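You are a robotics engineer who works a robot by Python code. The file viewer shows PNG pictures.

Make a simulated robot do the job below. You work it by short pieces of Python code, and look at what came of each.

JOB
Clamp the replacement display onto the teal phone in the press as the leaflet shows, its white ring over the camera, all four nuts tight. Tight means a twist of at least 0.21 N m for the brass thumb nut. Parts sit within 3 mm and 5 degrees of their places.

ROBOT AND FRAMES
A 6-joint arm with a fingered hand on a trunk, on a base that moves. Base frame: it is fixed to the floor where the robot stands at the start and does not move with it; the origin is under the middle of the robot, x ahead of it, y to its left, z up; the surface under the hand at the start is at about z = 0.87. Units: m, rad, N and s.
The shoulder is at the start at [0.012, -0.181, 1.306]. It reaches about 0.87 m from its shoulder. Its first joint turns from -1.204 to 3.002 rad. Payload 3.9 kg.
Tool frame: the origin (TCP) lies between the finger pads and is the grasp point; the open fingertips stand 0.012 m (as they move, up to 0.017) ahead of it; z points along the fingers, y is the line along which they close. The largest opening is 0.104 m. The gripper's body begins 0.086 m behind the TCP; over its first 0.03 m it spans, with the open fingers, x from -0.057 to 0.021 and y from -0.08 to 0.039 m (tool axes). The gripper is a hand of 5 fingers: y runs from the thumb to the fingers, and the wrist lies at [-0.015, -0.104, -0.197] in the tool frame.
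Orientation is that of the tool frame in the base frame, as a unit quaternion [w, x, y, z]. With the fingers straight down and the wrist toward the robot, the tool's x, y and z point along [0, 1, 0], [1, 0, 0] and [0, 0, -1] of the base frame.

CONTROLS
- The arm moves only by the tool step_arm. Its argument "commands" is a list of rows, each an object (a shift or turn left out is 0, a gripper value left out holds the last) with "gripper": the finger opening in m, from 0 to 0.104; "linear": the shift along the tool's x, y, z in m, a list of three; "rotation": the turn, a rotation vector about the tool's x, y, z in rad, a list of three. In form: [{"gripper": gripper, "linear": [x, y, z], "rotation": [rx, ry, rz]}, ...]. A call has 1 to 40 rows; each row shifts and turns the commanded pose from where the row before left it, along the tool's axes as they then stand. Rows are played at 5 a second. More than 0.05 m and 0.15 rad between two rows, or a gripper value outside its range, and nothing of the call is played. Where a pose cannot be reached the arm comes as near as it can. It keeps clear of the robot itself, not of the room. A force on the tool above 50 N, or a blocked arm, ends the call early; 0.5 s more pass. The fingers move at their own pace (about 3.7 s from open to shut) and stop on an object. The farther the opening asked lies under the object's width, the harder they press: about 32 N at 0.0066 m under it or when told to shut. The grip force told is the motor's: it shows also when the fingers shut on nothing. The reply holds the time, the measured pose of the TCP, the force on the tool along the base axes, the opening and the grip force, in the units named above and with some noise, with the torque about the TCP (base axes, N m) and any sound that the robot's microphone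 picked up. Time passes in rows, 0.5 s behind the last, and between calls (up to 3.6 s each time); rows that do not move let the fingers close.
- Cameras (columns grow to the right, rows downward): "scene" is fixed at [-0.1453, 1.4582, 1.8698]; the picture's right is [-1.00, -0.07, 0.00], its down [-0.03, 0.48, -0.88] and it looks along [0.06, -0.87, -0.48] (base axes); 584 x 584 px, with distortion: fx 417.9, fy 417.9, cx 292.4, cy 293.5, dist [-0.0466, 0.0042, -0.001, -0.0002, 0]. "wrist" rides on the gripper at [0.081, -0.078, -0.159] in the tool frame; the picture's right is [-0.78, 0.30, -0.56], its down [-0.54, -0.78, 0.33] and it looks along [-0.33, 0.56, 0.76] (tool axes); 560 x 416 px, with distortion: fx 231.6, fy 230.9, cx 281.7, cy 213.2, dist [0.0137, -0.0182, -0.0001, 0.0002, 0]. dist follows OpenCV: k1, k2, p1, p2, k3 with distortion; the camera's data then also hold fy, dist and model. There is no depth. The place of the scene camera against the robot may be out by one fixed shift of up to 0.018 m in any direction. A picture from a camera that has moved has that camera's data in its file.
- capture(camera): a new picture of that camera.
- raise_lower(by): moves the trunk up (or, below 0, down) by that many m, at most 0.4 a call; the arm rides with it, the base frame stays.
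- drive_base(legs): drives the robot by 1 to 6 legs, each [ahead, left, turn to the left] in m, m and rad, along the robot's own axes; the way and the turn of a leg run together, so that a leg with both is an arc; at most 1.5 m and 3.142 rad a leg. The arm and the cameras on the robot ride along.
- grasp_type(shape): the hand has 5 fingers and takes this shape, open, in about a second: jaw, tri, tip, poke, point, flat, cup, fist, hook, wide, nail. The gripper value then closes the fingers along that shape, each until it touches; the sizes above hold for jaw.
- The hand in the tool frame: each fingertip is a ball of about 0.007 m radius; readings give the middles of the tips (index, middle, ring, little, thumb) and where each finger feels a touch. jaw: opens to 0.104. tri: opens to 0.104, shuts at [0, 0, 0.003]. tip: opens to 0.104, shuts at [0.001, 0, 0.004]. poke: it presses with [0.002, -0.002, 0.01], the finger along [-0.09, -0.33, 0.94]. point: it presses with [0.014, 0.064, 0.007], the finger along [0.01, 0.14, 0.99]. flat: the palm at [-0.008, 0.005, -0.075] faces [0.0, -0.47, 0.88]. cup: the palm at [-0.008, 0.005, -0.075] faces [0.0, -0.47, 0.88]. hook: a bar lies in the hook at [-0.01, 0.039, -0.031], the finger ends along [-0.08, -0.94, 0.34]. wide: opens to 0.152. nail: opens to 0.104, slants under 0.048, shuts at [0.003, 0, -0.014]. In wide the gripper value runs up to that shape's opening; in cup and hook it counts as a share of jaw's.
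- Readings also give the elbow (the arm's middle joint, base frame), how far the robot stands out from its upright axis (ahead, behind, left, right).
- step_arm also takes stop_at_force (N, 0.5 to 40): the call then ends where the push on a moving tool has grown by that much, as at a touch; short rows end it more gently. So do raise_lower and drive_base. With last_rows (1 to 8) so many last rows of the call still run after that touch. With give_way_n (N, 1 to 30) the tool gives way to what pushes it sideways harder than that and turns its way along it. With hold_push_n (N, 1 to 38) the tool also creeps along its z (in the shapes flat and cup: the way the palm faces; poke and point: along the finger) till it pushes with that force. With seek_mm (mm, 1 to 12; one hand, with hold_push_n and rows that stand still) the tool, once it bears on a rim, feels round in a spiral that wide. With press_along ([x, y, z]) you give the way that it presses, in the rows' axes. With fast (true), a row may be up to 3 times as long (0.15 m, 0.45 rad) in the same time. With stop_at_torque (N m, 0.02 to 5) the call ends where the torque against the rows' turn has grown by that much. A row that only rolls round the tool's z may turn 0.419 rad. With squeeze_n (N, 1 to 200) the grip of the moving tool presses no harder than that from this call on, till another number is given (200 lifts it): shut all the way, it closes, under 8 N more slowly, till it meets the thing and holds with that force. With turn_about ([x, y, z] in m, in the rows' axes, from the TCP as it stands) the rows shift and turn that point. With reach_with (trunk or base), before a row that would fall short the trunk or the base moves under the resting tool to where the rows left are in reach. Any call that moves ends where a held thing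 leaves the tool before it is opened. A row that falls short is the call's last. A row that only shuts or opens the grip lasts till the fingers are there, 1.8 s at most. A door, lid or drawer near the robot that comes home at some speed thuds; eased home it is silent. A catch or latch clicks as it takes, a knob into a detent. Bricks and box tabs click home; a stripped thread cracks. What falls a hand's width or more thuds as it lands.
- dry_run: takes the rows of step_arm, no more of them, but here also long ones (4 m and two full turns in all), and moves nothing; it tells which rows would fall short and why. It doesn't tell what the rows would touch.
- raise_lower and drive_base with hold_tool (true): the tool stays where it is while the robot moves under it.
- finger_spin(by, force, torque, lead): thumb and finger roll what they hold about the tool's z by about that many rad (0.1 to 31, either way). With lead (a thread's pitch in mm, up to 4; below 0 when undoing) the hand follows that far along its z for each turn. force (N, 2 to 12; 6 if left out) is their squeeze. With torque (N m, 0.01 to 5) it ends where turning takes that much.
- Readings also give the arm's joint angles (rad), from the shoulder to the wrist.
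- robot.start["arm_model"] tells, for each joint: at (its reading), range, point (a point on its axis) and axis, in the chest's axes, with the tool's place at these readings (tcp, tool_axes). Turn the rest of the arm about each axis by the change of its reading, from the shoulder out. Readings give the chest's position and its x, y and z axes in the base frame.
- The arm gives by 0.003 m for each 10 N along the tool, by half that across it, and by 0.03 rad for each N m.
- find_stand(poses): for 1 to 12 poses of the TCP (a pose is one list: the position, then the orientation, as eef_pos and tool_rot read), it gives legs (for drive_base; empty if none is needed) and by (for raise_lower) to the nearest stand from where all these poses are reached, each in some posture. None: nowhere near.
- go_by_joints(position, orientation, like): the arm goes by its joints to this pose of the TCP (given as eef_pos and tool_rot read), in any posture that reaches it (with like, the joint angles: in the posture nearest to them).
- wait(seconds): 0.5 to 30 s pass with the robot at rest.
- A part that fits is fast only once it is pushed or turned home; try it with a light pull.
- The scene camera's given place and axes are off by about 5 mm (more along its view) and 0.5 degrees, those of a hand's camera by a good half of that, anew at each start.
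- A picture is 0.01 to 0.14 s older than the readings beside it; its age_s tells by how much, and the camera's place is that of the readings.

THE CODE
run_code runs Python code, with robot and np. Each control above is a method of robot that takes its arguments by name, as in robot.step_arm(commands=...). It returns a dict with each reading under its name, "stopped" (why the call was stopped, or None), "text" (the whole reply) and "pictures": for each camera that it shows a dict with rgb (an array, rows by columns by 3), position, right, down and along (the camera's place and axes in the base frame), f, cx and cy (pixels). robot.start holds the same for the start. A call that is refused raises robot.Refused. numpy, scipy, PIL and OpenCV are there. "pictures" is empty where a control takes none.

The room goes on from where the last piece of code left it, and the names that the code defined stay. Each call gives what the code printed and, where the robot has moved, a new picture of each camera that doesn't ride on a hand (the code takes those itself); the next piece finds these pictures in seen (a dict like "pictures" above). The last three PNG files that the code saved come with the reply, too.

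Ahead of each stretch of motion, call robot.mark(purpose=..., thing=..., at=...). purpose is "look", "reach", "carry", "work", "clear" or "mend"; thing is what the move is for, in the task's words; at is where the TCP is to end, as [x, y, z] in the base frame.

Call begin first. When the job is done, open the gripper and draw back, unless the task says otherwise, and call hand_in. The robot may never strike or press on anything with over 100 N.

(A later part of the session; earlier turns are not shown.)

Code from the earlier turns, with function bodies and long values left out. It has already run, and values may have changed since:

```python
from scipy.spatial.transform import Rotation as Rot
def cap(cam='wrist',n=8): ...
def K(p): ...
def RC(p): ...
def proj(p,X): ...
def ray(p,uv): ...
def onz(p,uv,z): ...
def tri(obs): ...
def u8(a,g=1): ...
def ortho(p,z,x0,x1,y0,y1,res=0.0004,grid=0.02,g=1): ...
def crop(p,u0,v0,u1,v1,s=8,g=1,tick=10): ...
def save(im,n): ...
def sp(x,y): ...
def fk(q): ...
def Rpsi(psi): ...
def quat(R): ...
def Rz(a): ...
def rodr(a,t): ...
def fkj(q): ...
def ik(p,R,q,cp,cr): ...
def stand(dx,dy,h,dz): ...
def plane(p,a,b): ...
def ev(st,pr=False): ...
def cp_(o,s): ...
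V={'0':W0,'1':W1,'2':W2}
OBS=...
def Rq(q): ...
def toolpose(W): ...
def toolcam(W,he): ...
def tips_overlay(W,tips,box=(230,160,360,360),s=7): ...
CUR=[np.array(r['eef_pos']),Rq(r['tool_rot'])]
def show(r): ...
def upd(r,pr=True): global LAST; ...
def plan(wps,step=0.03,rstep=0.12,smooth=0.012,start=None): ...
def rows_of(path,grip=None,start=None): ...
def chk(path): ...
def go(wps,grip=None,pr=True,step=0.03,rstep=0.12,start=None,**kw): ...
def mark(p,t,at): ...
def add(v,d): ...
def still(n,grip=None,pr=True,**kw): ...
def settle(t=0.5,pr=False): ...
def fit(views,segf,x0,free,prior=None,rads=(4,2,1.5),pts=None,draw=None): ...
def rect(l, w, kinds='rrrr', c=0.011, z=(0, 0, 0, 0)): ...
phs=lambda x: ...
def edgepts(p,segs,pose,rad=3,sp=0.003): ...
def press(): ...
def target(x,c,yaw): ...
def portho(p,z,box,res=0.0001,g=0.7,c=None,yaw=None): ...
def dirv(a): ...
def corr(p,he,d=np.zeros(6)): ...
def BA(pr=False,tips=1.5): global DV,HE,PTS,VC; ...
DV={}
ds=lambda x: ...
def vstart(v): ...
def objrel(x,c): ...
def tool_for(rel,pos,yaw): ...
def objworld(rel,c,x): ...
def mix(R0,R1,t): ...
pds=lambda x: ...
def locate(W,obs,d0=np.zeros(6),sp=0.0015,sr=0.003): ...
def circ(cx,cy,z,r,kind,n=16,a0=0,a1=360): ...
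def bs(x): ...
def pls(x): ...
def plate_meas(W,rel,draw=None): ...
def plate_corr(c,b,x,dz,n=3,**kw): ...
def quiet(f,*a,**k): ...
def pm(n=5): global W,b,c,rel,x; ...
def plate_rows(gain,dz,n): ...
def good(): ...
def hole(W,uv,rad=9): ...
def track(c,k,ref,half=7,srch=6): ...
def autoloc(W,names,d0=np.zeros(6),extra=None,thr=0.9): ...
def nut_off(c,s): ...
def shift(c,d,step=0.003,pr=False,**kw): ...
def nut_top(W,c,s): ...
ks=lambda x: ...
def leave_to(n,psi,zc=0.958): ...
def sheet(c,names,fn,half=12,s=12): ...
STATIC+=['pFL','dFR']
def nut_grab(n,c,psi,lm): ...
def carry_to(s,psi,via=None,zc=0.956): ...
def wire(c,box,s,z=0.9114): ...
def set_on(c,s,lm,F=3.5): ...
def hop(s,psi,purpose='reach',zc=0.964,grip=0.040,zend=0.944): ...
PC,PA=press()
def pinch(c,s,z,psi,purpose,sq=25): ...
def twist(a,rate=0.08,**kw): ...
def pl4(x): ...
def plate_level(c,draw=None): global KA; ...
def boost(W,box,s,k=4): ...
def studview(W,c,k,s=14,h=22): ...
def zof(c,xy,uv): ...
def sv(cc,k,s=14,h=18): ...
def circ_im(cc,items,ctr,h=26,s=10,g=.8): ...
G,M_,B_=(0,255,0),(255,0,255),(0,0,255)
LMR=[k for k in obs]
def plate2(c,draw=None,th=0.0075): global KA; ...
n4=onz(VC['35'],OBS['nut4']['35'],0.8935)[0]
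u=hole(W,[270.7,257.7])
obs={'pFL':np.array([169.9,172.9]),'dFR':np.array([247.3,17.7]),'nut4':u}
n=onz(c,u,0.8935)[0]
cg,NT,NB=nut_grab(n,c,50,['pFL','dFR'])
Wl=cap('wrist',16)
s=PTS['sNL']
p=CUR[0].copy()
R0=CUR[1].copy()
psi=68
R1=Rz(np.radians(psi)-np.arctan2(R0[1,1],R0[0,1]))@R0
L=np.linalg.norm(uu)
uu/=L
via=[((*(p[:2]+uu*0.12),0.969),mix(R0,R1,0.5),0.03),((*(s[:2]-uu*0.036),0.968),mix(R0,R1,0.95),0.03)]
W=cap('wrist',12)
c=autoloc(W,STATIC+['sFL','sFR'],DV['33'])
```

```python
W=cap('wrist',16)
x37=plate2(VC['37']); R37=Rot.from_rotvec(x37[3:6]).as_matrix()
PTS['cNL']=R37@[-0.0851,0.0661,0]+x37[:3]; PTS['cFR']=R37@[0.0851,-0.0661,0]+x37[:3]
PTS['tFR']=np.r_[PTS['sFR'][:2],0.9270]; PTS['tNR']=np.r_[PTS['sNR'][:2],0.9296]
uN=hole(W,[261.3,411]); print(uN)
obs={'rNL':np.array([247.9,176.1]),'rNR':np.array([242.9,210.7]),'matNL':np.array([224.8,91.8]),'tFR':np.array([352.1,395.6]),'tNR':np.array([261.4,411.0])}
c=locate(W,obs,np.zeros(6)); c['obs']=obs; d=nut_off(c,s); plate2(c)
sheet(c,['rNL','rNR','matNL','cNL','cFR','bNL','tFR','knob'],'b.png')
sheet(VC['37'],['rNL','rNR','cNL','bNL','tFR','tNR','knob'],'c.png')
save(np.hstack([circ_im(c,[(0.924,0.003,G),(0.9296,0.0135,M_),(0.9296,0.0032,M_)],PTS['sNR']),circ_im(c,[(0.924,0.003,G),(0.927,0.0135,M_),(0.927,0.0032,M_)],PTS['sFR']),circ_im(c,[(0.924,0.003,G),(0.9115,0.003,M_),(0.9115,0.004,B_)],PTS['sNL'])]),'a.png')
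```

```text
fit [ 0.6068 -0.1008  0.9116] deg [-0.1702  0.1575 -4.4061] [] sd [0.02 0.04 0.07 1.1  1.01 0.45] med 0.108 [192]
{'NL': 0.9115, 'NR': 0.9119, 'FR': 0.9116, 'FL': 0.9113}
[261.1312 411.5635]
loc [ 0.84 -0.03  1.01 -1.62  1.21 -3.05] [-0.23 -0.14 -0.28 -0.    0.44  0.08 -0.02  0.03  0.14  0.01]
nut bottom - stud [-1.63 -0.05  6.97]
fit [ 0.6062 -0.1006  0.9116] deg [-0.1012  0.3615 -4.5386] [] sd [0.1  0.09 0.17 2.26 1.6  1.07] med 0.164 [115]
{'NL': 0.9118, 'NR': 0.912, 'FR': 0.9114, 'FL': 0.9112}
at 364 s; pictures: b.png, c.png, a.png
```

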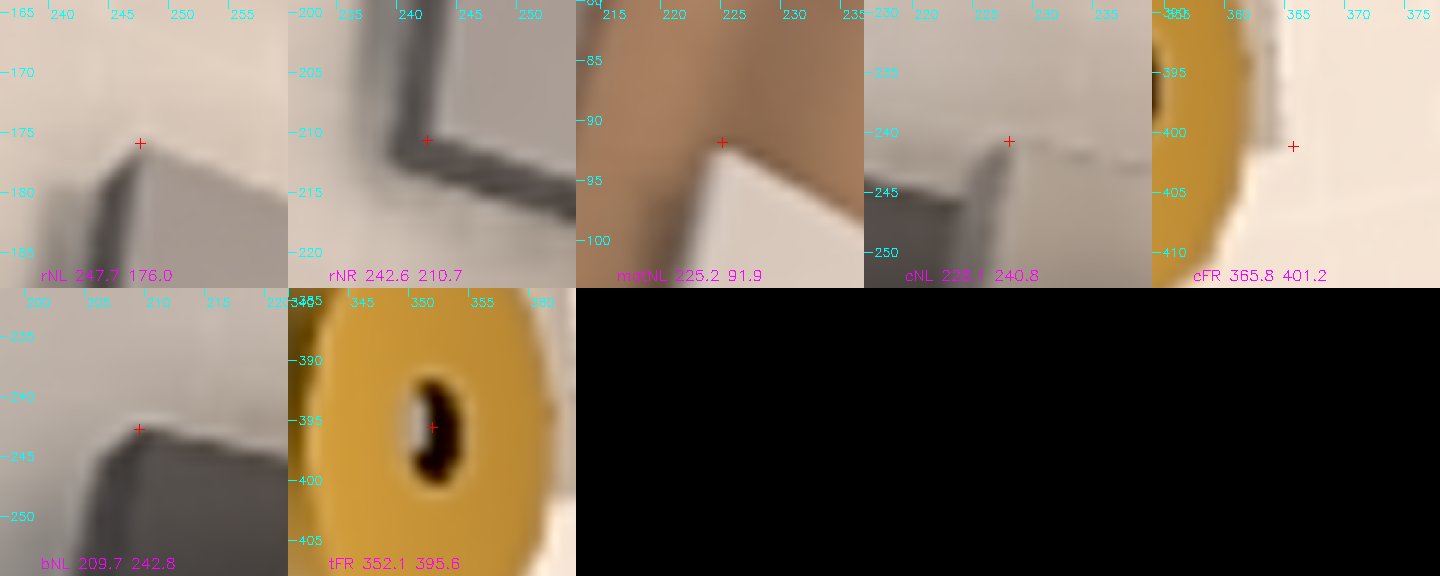

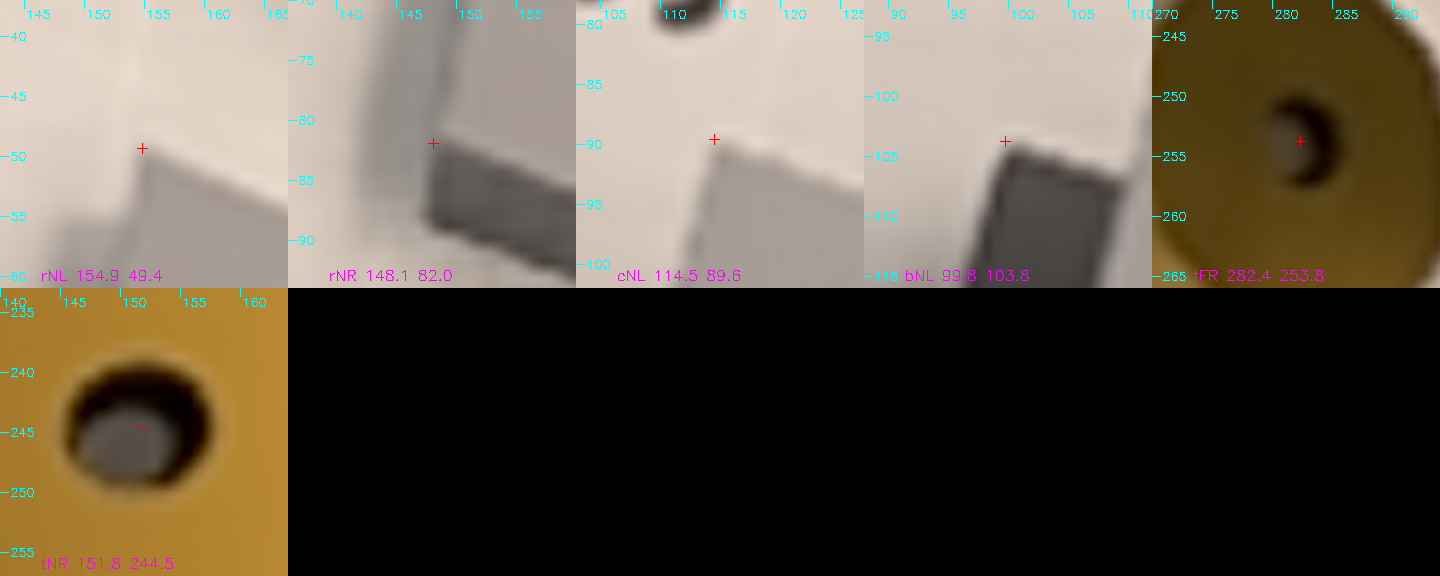

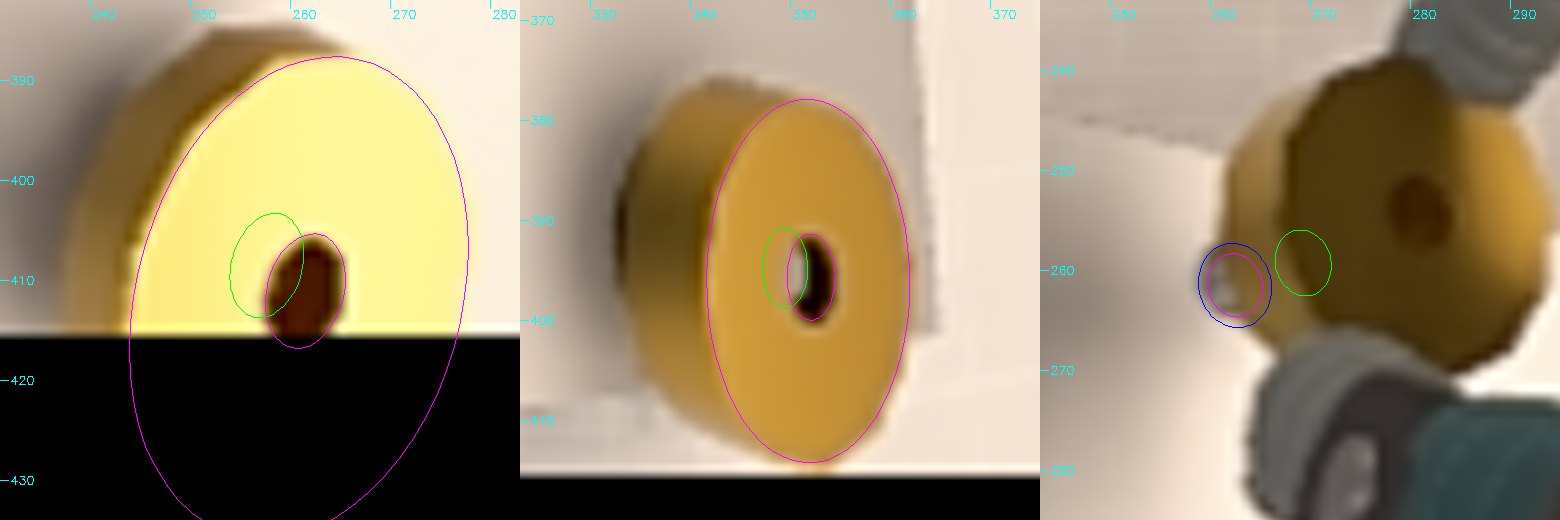

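```python
top=c['tp']+c['tR']@NT; dn=c['tR'].T@(onz(c,[280.9,254.2],top[2])[0]-top); print(dn*1000); NB=NB+dn; NT=NT+dn
LML=['rNL','rNR','matNL','cNL','bNL','tFR']
V['39']=W; DV['39']=c['d']; VC['39']=c; add('39',{k:proj(c,PTS[k])[0] for k in LML})
c=set_on(c,PTS['sNL'],LML)
```

```text
[ 0.5105  0.059  -0.0014]
nut bottom - stud [-2.08  0.19  6.97]
['rNL', 'rNR', 'matNL', 'cNL', 'bNL', 'tFR']
loc [ 0.63  1.15 -0.12 -1.69  2.22 -0.98] [ 0.01  0.03 -0.04 -0.06  0.03 -0.    0.17 -0.05 -0.19  0.14  0.   -0.05]
nut bottom - stud [-0.22 -0.48  2.54]
None
stopped None t 367.6 pos [0.5635, -0.0436, 0.9308] psi 68.32 z [ 0.0059 -0.0011 -1.    ] F [0.4, 2.6, 1.8] T [0.05, -0.04, 0.04] w 0.0217 8.9
    mean force: [0.24, 2.23, 1.9]
    fingertips: [[0.0002, 0.0178, 0.0036], [-0.0076, -0.0026, -0.0593], [-0.0252, -0.0042, -0.0659], [-0.0374, -0.006, -0.0716], [0.0014, -0.0192, 0.004]]
    touch: [[0.0009, 0.0134, 0.004], -, -, -, [-0.0003, -0.0126, 0.0036]]
    joint angles: [0.171, 0.18, 0.0, 2.07, 0.665, -1.716, -0.609]
['rNL', 'rNR', 'matNL', 'cNL', 'bNL']
loc [-0.74  0.25  0.69 -0.73  3.69 -1.95] [-0.04  0.11 -0.14 -0.14  0.13 -0.06  0.22 -0.2  -0.17  0.35]
nut bottom - stud [ 0.62  0.29 -9.7 ]
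nut top z 0.9313 res 0.28 tcp [ 0.5634 -0.0437  0.9307] stud in tool [0.6 0.2 6.8]
at 368 s; pictures: scene, b.png
```

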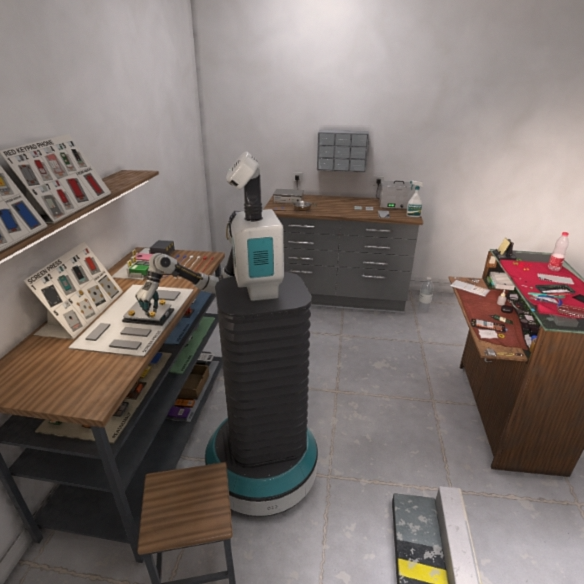

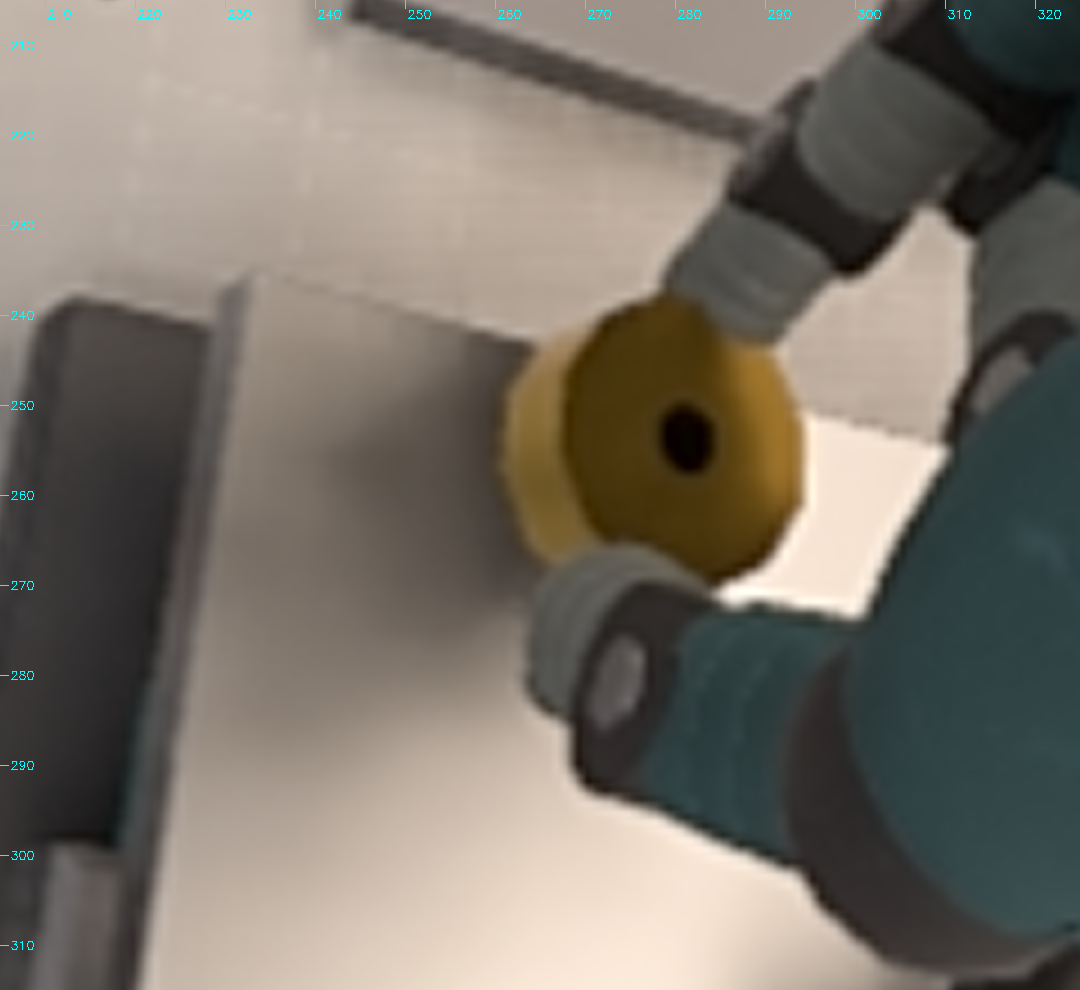

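```python
mark('work','brass thumb nut',CUR[0]-[0,0,0.0035])
r=upd(robot.finger_spin(by=23,force=6,torque=0.05,lead=1.0)); print(r['text'].split('\n')[-3:])
W=cap('wrist',10); c=autoloc(W,LML,c['d']); plate2(c,'c.png'); nut_top(W,c,PTS['sNL'])
```

```text
stopped the twist at the wrist rose to the torque asked for t 415.3 pos [0.5638, -0.0442, 0.928] psi 68.32 z [ 0.0055 -0.0031 -1.    ] F [0.1, 0.2, 0.3] T [-0.01, 0.02, -0.02] w 0.0306 0.1
    fingertips: [[0.0003, 0.0221, 0.0044], [-0.0082, -0.0038, -0.0525], [-0.0255, -0.0052, -0.0594], [-0.0354, -0.0074, -0.0652], [0.0012, -0.023, 0.0029]]
    joint angles: [0.166, 0.176, 0.0, 2.063, 0.658, -1.709, -0.618]
    fingers rolled: 18.466
    strokes: 24
    stopped: the twist at the wrist rose to the torque asked for
['fingers rolled: 18.466', 'strokes: 24', 'stopped: the twist at the wrist rose to the torque asked for']
['rNL', 'rNR', 'matNL', 'cNL', 'bNL']
loc [ 0.82 -0.46 -0.94 -2.29  5.06 -0.46] [-0.06  0.28 -0.21 -0.08  0.03 -0.08  0.13 -0.18  0.06  0.15]
fit [ 0.6063 -0.1002  0.9114] deg [-0.4154  0.8556 -4.6553] [] sd [0.08 0.08 0.11 3.61 1.49 1.54] med 0.114 [105]
{'NL': 0.9116, 'NR': 0.9125, 'FR': 0.9111, 'FL': 0.9102}
nut top z 0.9274 res 0.13 tcp [ 0.5637 -0.0441  0.9266] stud in tool [1.  0.4 2.6]
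at 415 s; pictures: scene, c.png
```

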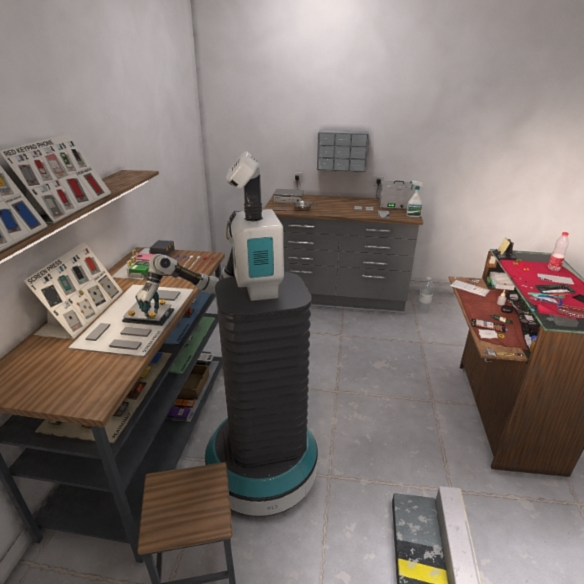

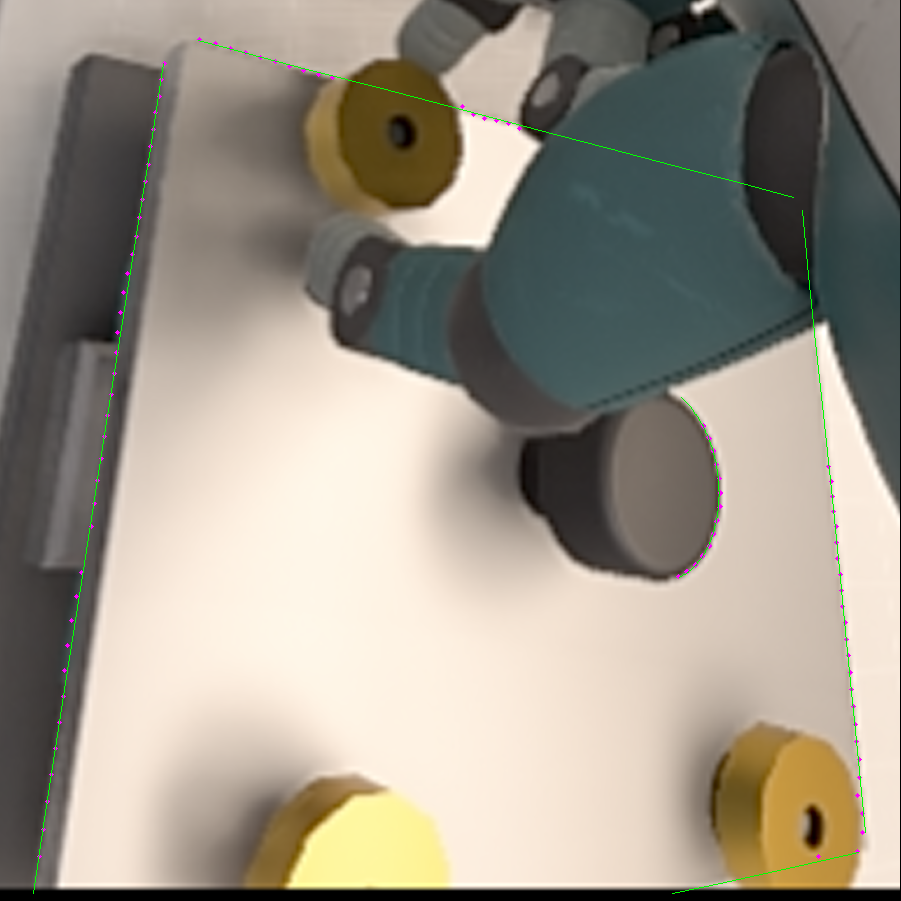

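```python
mark('work','brass thumb nut',CUR[0]-[0,0,0.0005])
r=upd(robot.finger_spin(by=7,force=12,torque=0.29,lead=1.0)); print(r['text'].split('\n')[-4:])
W=cap('wrist',10); c=autoloc(W,LML,c['d'],extra={'tFR':hole(W,proj(c,PTS['tFR'])[0])+[-0.5,0]} if abs(np.degrees(np.arctan2(CUR[1][1,1],CUR[1][0,1]))-68.3)<1 else None); plate2(c,'c.png'); nut_top(W,c,PTS['sNL'])
```

```text
stopped None t 479.0 pos [0.5637, -0.0428, 0.9225] psi 59.98 z [-0.0103 -0.0076 -0.9999] F [1.1, 0.6, 3.3] T [-0.1, 0.01, 0.01] w 0.0294 0.0
    mean force: [0.6, 0.92, 3.36]
    fingertips: [[0.0009, 0.0209, 0.0038], [-0.0093, -0.0026, -0.0586], [-0.0243, -0.0041, -0.0656], [-0.0373, -0.0042, -0.0703], [-0.005, -0.0222, 0.0013]]
    touch: [-, -, -, -, [-0.0017, -0.0243, 0.0116]]
    joint angles: [0.145, 0.124, 0.0, 2.072, 0.536, -1.679, -0.527]
    fingers rolled: 5.934
    strokes: 11
['chest position: [0.0727, -0.0043, 1.3068]', 'chest axes: [[0.9559, 0.2935, -0.0074], [-0.2934, 0.956, 0.0019], [0.0076, 0.0004, 1.0]]', 'fingers rolled: 5.934', 'strokes: 11']
['rNL', 'rNR', 'matNL', 'cNL', 'bNL', 'tFR']
loc [ 0.79 -0.31  0.01 -0.78  5.03 -0.3 ] [ 0.12 -0.06 -0.14 -0.18 -0.01  0.06  0.08  0.73 -0.07 -0.27  0.01 -0.01]
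fit [ 0.6064 -0.1008  0.9116] deg [ 0.1136  0.5928 -4.3981] [] sd [0.09 0.07 0.12 2.07 2.09 0.9 ] med 0.116 [104]
{'NL': 0.9122, 'NR': 0.912, 'FR': 0.911, 'FL': 0.9112}
nut top z 0.9280 res 0.79 tcp [ 0.5641 -0.0437  0.922 ] stud in tool [ 1.2 -0.4 -1.8]
at 479 s; pictures: scene, c.png
```

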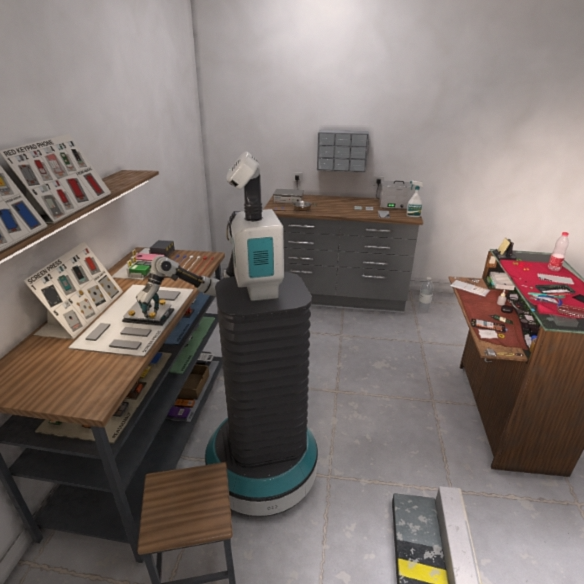

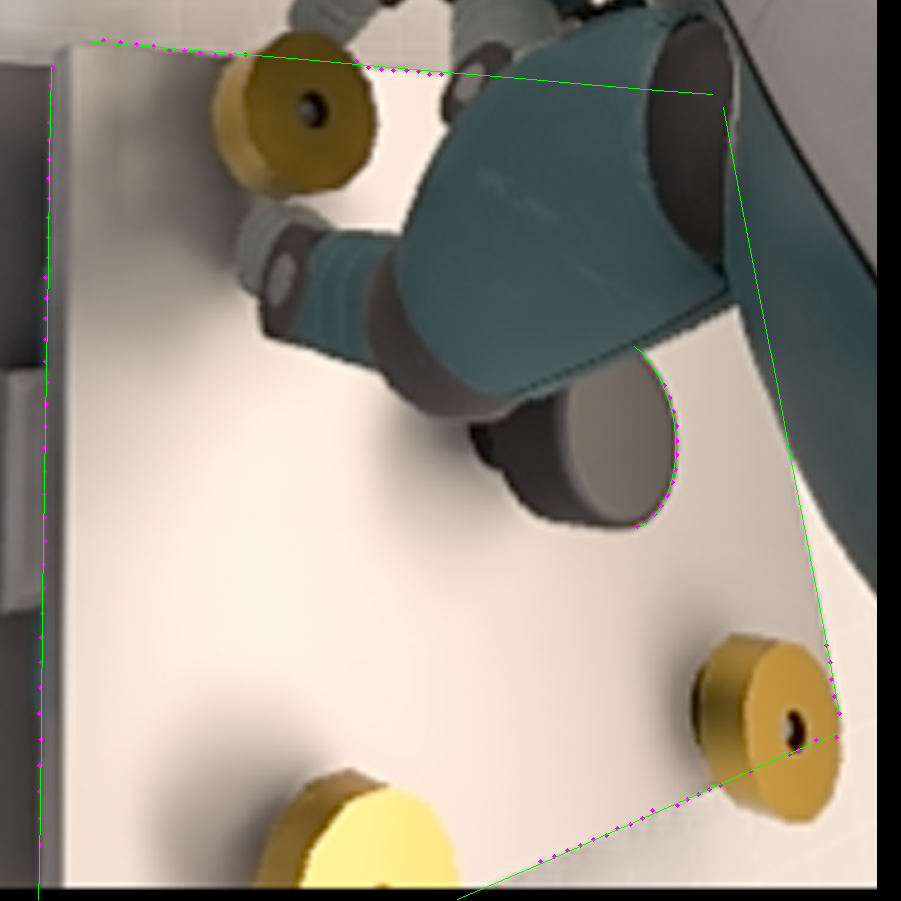

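```python
s=PTS['sNL']
mark('work','brass thumb nut',[s[0],s[1],0.9262])
r=go([((s[0],s[1],0.9262),Rpsi(68),0.003),((s[0],s[1],0.9262),Rpsi(85),0.005)],start=[c['tp'],c['tR']],grip=0.034)
W=cap('wrist',10); c=autoloc(W,LML,c['d']); nut_top(W,c,s)
X=c['tR'].T@(np.r_[s[:2],0.9262]-c['tp']); print(X*1000); dl=[float(v) if abs(v)>0.0007 else 0. for v in X]; assert np.abs(X).max()<0.003
r=upd(robot.step_arm(commands=[{'linear':dl,'gripper':0.012},{}],squeeze_n=25))
W0=cap('wrist',8)
r=twist(0.7,0.06,stop_at_torque=0.24)
r=settle(pr=True)
W1=cap('wrist',8)
save(np.hstack([crop(w,245,215,315,295,s=9,g=.7) for w in (W0,W1)]),'b.png')
```

```text
stopped None t 480.4 pos [0.5635, -0.0432, 0.926] psi 84.96 z [ 0.0078 -0.0043 -1.    ] F [-0.4, 0.8, 0.5] T [-0.03, 0.01, -0.01] w 0.0334 0.1
    fingertips: [[0.0004, 0.024, 0.0043], [-0.0084, -0.0032, -0.0468], [-0.0251, -0.0064, -0.0561], [-0.0373, -0.008, -0.0623], [0.0011, -0.0258, 0.0029]]
    joint angles: [0.237, 0.22, 0.0, 1.977, 0.833, -1.808, -0.836]
    joints allow a turn about the tool's z of: [0.873, -0.349]
    err mm [ 0.5783  0.1428 -0.2   ] rot mrad [-4.3453 -7.8181 -0.7647]
['rNL', 'rNR', 'matNL', 'bNL']
loc [ 0.11  0.28 -0.35  1.32  5.64 -7.43] [-0.12 -0.37 -0.12  0.87  0.25  0.05  0.04 -0.15]
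nut top z 0.9263 res 0.19 tcp [ 0.5625 -0.0445  0.9252] stud in tool [-0.3  1.2  1.2]
[-0.2834  1.1859 -1.0328]
stopped None t 481.3 pos [0.5634, -0.043, 0.9272] psi 84.84 z [ 0.0097 -0.0064 -0.9999] F [1.4, -2.1, -0.2] T [0.04, -0.01, -0.1] w 0.0199 25.2
    fingertips: [[0.0, 0.016, 0.0047], [-0.0087, -0.0039, -0.0506], [-0.0246, -0.007, -0.0584], [-0.0359, -0.008, -0.0634], [0.0009, -0.0185, 0.0026]]
    touch: [[0.0009, 0.0119, 0.0029], -, -, -, [-0.0006, -0.0151, 0.0034]]
    joint angles: [0.239, 0.211, 0.0, 1.977, 0.822, -1.812, -0.834]
    joints allow a turn about the tool's z of: [0.698, -0.349]
psi 55.7 T [0.03, -0.01, 0.26] F [0.5, -0.5, 0.5] [0.5619, -0.0439, 0.9276] [[-0.0003, 0.0127, 0.0044], None, None, None, [-0.0023, -0.0146, 0.003]] stopped in row 10: the torque grew by the amount asked; the commanded pose is now the measured one []
stopped None t 484.8 pos [0.5618, -0.0442, 0.9276] psi 55.67 z [ 0.0032 -0.0031 -1.    ] F [1.9, -2.1, 2.0] T [-0.01, 0.0, 0.24] w 0.0162 21.2
    mean force: [0.97, -1.61, 0.47]
    fingertips: [[0.0017, 0.0164, 0.0034], [-0.0084, -0.0033, -0.0589], [-0.0246, -0.0038, -0.065], [-0.037, -0.0059, -0.0692], [-0.0014, -0.0187, 0.0026]]
    touch: [[-0.0005, 0.0118, 0.0041], -, -, -, [0.0005, -0.0153, 0.0034]]
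    joint angles: [0.127, 0.087, 0.0, 2.105, 0.461, -1.665, -0.485]
at 485 s; pictures: scene, b.png
```

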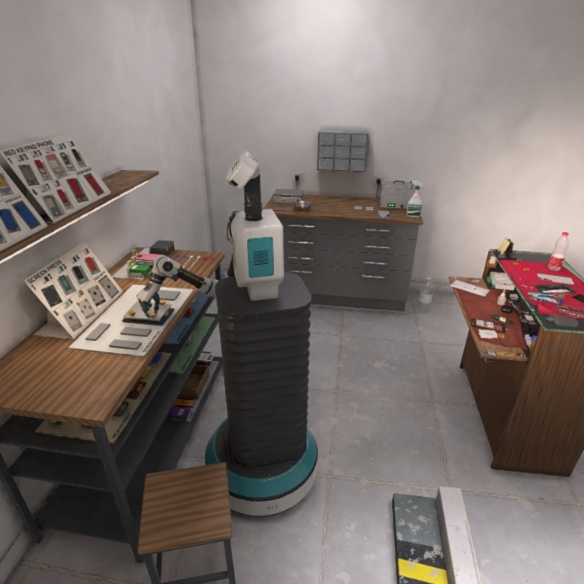

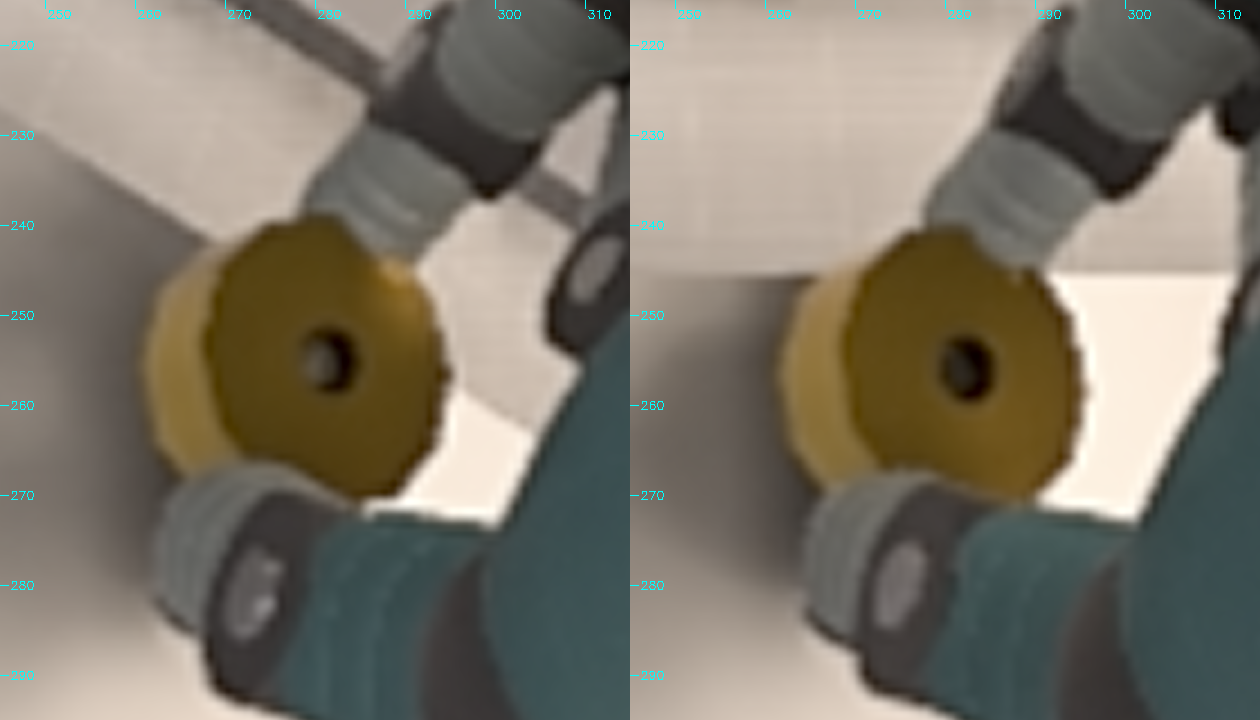

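```python
r=robot.capture(camera='wrist'); print([k for k in r], r.get('ft_torque'))
r=twist(0.15,0.025,stop_at_torque=0.08)
r=settle(pr=True)
```

```text
['stopped', 'text', 'taken', 'pictures'] None
psi 47.3 T [0.03, 0.0, 0.29] F [1.0, -3.8, 1.2] [0.5634, -0.0433, 0.9273] [[0.0002, 0.0124, 0.0043], None, None, None, [0.0016, -0.0151, 0.0031]] None []
stopped None t 487.2 pos [0.5633, -0.0433, 0.9273] psi 47.18 z [ 0.0037 -0.0015 -1.    ] F [1.2, -2.7, 0.2] T [0.01, -0.01, 0.33] w 0.0161 21.8
    mean force: [1.45, -3.14, 0.07]
    fingertips: [[0.0017, 0.0164, 0.0034], [-0.0084, -0.0033, -0.0589], [-0.0246, -0.0038, -0.065], [-0.037, -0.0059, -0.0692], [-0.0004, -0.0185, 0.003]]
    touch: [[0.0003, 0.0117, 0.0045], -, -, -, [0.0007, -0.0151, 0.0043]]
    joint angles: [0.105, 0.028, 0.0, 2.126, 0.33, -1.634, -0.401]
at 487 s; pictures: scene
```

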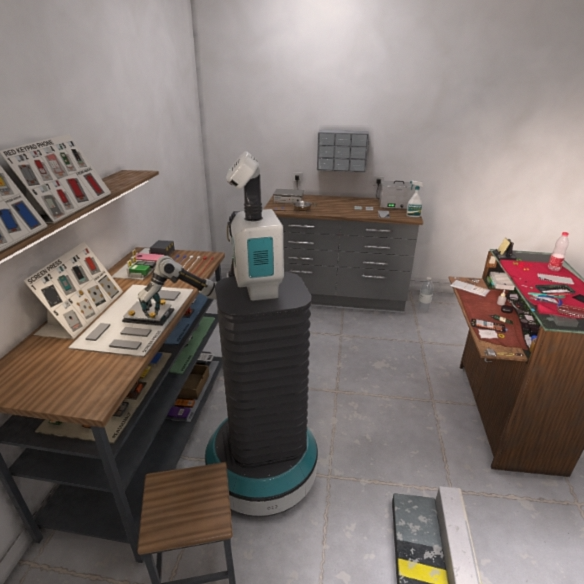

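```python
mark('clear','brass thumb nut',CUR[0]+[0,0,0.02])
still(1,grip=0.038,pr=False)
s=PTS['sNR']; r=hop(s,80,grip=0.038,zc=0.958)
W=cap('wrist',12); c=autoloc(W,STATIC+['cNL','bNL'],DV['33'])
save(crop(W,0,0,560,416,s=2.5,g=.8),'a.png')
PTS['tNL']=np.r_[PTS['sNL'][:2],0.927]; PTS['tFL']=np.r_[PTS['sFL'][:2],0.9275]
sheet(c,STATIC+['cNL','bNL','tNR','tNL','tFL'],'b.png'); plate2(c,'c.png'); nut_top(W,c,s)
```

```text
stopped None t 490.9 pos [0.5558, -0.1527, 0.944] psi 79.67 z [ 0.0058 -0.0025 -1.    ] F [0.5, -0.4, 0.6] T [0.0, 0.01, 0.02] w 0.0377 0.1
    fingertips: [[-0.0006, 0.0261, 0.0034], [-0.0089, -0.0052, -0.0467], [-0.0252, -0.0076, -0.0554], [-0.0359, -0.0082, -0.0619], [-0.0003, -0.0272, 0.0034]]
    joint angles: [0.028, 0.799, 0.0, 2.079, 1.276, -1.429, -0.667]
    joints allow a turn about the tool's z of: [1.571, -0.698]
    err mm [ 1.5205 -0.833   0.    ] rot mrad [-2.5152 -5.8025 -5.7005]
['rNL', 'rNR', 'matFL', 'matNL', 'pFL', 'bNL']
loc [ 0.61  1.71 -0.06  1.05 -2.83  0.25] [-0.59 -0.1  -0.12 -0.03  0.07  0.13  0.56 -0.01  0.17 -0.06 -0.09  0.08]
fit [ 0.6087 -0.0994  0.9093] deg [ 0.2308  0.2008 -4.4292] [] sd [0.22 0.36 0.4  5.87 5.45 1.88] med 0.083 [72]
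{'NL': 0.9097, 'NR': 0.9093, 'FR': 0.9089, 'FL': 0.9093}
nut top z 0.9294 res 1.38 tcp [ 0.5548 -0.1523  0.9438] stud in tool [ 0.5  0.8 19.7]
at 491 s; pictures: scene, a.png, b.png, c.png
```

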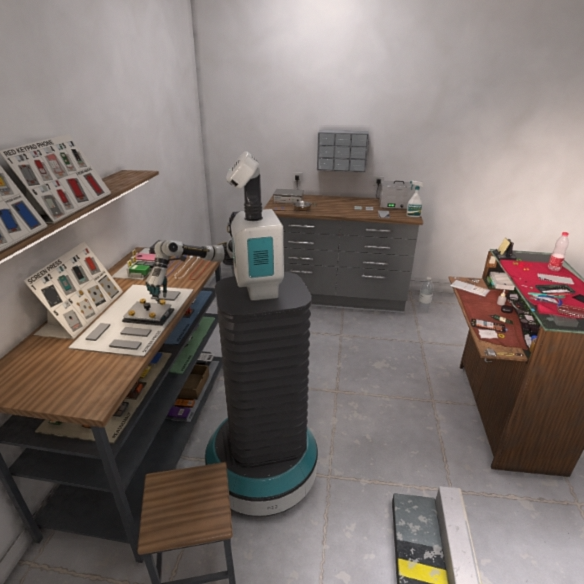

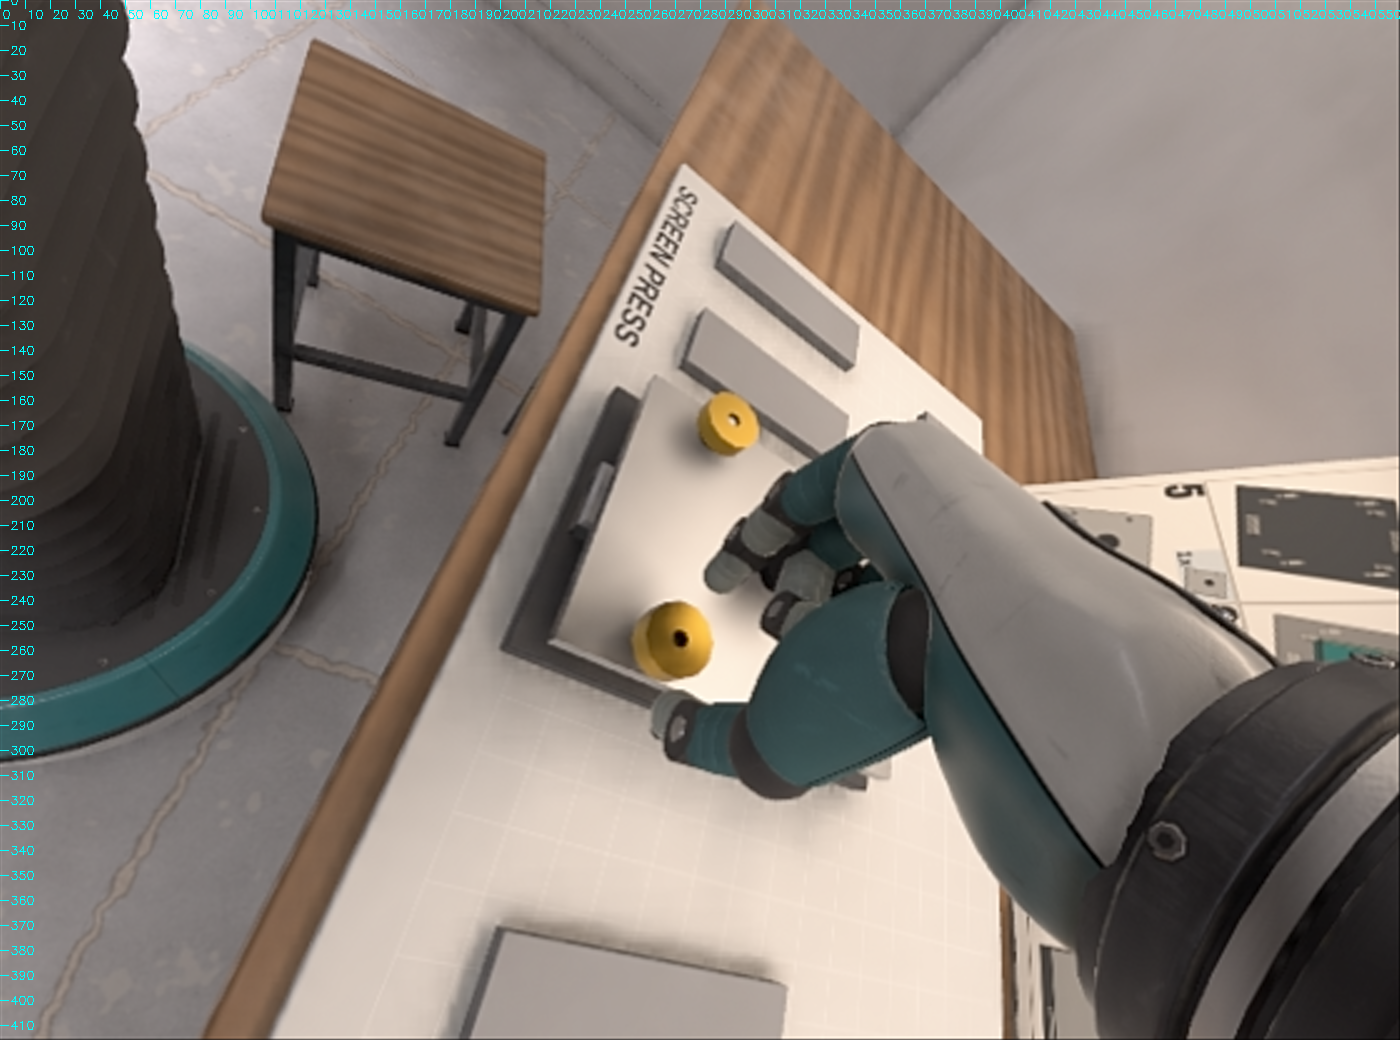

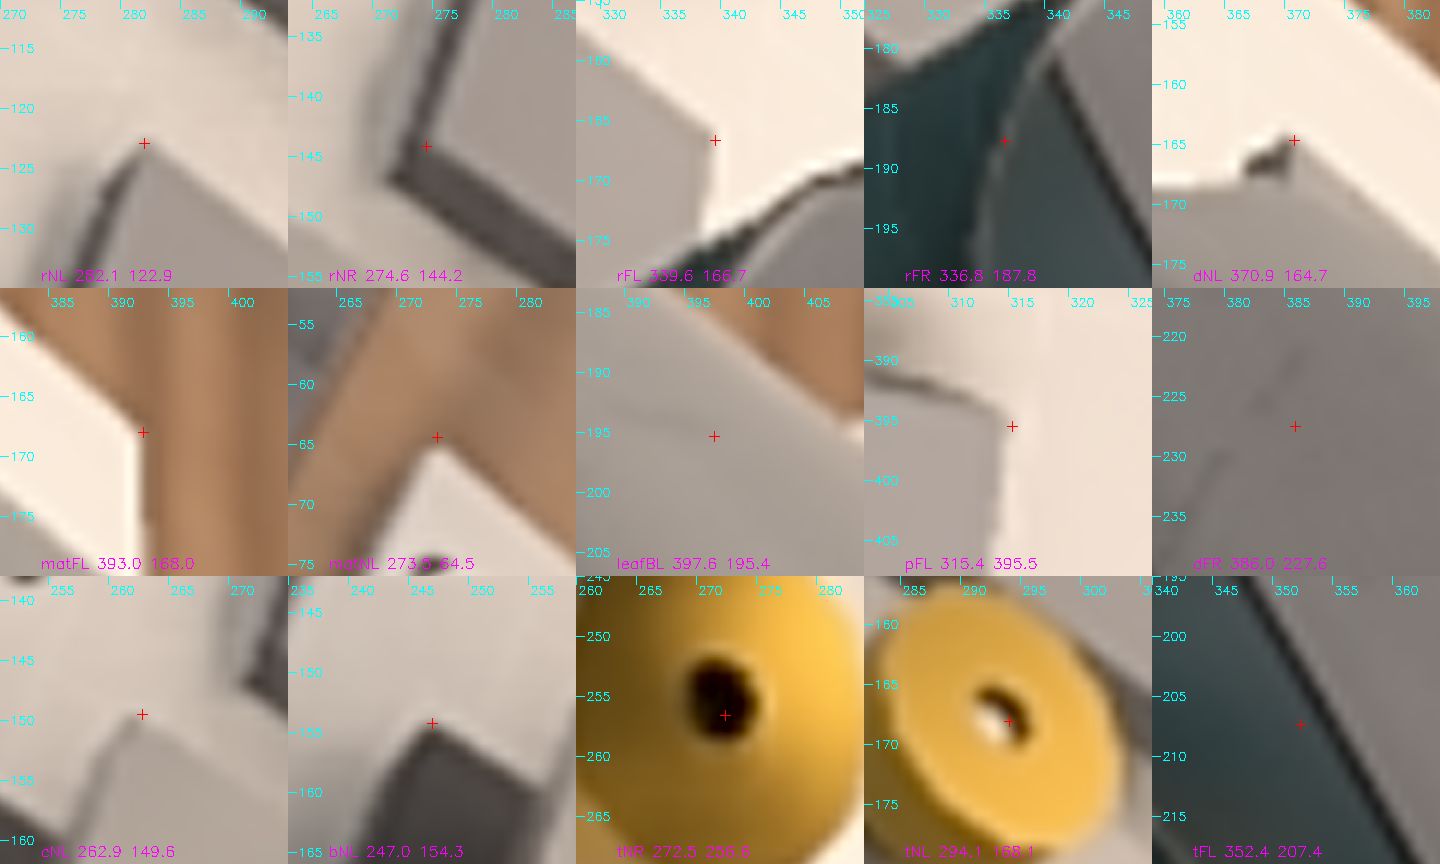

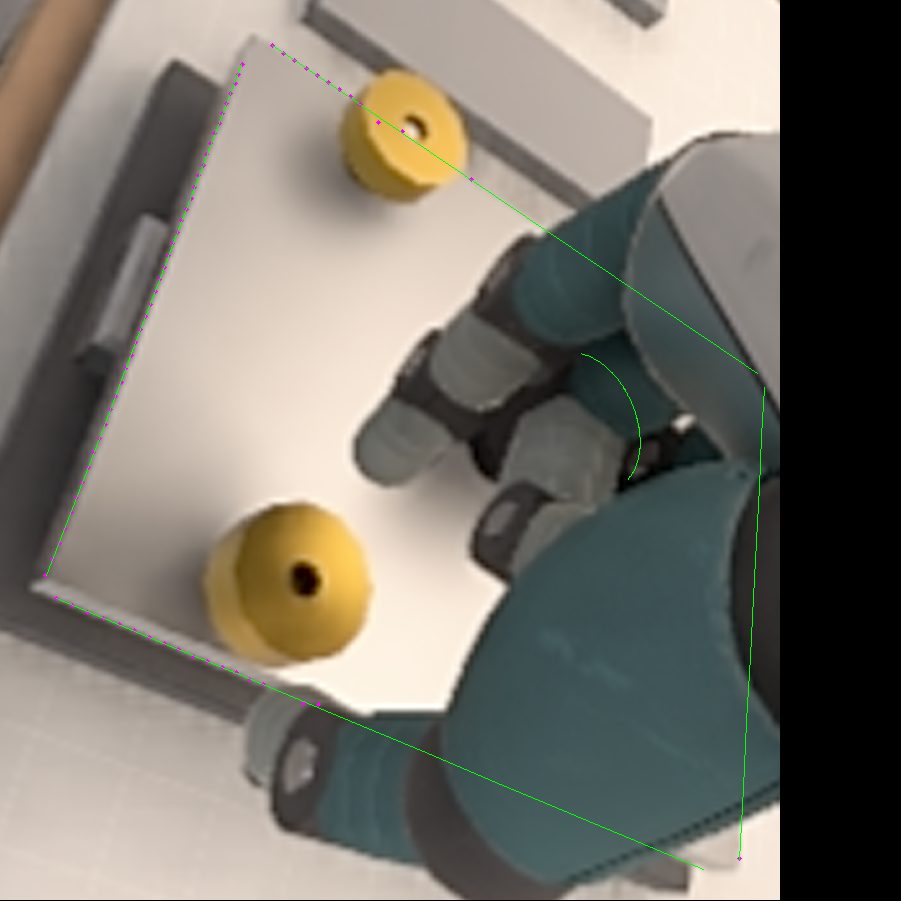

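```python
obs={'rNL':[282.2,122.8],'rNR':[274.6,144.0],'rFL':[339.4,166.3],'matFL':[392.8,167.6],'matNL':[273.4,64.7],'pFL':[314.9,394.4],'bNL':[246.9,154.1],'tNR':hole(W,[272,255.3]),'tNL':[293.5,167.6]}
obs={k:np.array(v) for k,v in obs.items()}; c=locate(W,obs,np.zeros(6)); print(c['tp'])
LMN=['rNL','rNR','rFL','matFL','matNL','pFL','bNL','tNL']
V['40']=W; DV['40']=c['d']; VC['40']=c; add('40',{k:proj(c,PTS[k])[0] for k in LMN})
mark('reach','brass thumb nut',[s[0],s[1],0.930])
r=go([((s[0],s[1],0.9302),Rpsi(80),0.005)],start=[c['tp'],c['tR']],stop_at_force=4,pr=False); assert not r['stopped']
W=cap('wrist',8); c=autoloc(W,LMN,c['d']); nut_top(W,c,s)
X=c['tR'].T@(np.r_[s[:2],0.930]-c['tp']); print(X*1000); assert np.abs(X).max()<0.0016
mark('work','brass thumb nut',[s[0],s[1],0.927])
r=upd(robot.finger_spin(by=21,force=6,torque=0.05,lead=1.0)); print(r['text'].split('\n')[-3:])
W=cap('wrist',10); c=autoloc(W,LMN,c['d']); plate2(c,'c.png'); nut_top(W,c,s)
```

```text
loc [1.01 0.62 0.66 1.47 0.16 1.54] [-0.3  -0.01 -0.23 -0.01  0.06  0.14  0.21  0.21 -0.01 -0.06  0.05 -0.16 -0.04 -0.18  0.04  0.12  0.2   0.04]
[ 0.5552 -0.1533  0.9445]
['rNL', 'rNR', 'matFL', 'matNL', 'bNL', 'tNL']
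loc [ 1.32  0.38  0.4   1.03 -0.31  1.33] [-0.03  0.07  0.2  -0.18 -0.   -0.01 -0.03  0.03 -0.08  0.03 -0.03  0.04]
nut top z 0.9300 res 0.24 tcp [ 0.5544 -0.1506  0.9293] stud in tool [-0.3 -0.7  5.3]
[-0.3036 -0.7399 -0.6991]
stopped the twist at the wrist rose to the torque asked for t 498.3 pos [0.5528, -0.1506, 0.9304] psi 79.90 z [-0.0004 -0.004  -1.    ] F [-0.4, 0.3, 0.4] T [-0.02, -0.01, 0.01] w 0.0304 0.1
    mean force: [-0.11, -0.58, 0.18]
    fingertips: [[-0.0002, 0.0227, 0.0037], [-0.0085, -0.0033, -0.0514], [-0.0242, -0.0051, -0.0576], [-0.0369, -0.0069, -0.0638], [0.0003, -0.0255, 0.003]]
    joint angles: [0.024, 0.752, 0.0, 2.054, 1.239, -1.445, -0.698]
    fingers rolled: 0.681
    strokes: 1
    stopped: the twist at the wrist rose to the torque asked for
['fingers rolled: 0.681', 'strokes: 1', 'stopped: the twist at the wrist rose to the torque asked for']
['rNL', 'rNR', 'matFL', 'matNL', 'bNL', 'tNL']
loc [2.12 0.66 0.2  1.58 0.39 1.79] [-0.39 -0.42  0.32  0.09 -0.06 -0.03  0.15  0.1  -0.06  0.06  0.01  0.05]
fit [ 0.6091 -0.1001  0.9098] deg [ 0.274   0.5274 -4.2191] [] sd [0.13 0.15 0.28 2.96 2.86 0.99] med 0.067 [68]
{'NL': 0.9105, 'NR': 0.91, 'FR': 0.9091, 'FL': 0.9096}
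nut top z 0.9305 res 0.34 tcp [ 0.5542 -0.1504  0.9295] stud in tool [-0.6 -0.9  5.4]
at 498 s; pictures: scene, c.png
```

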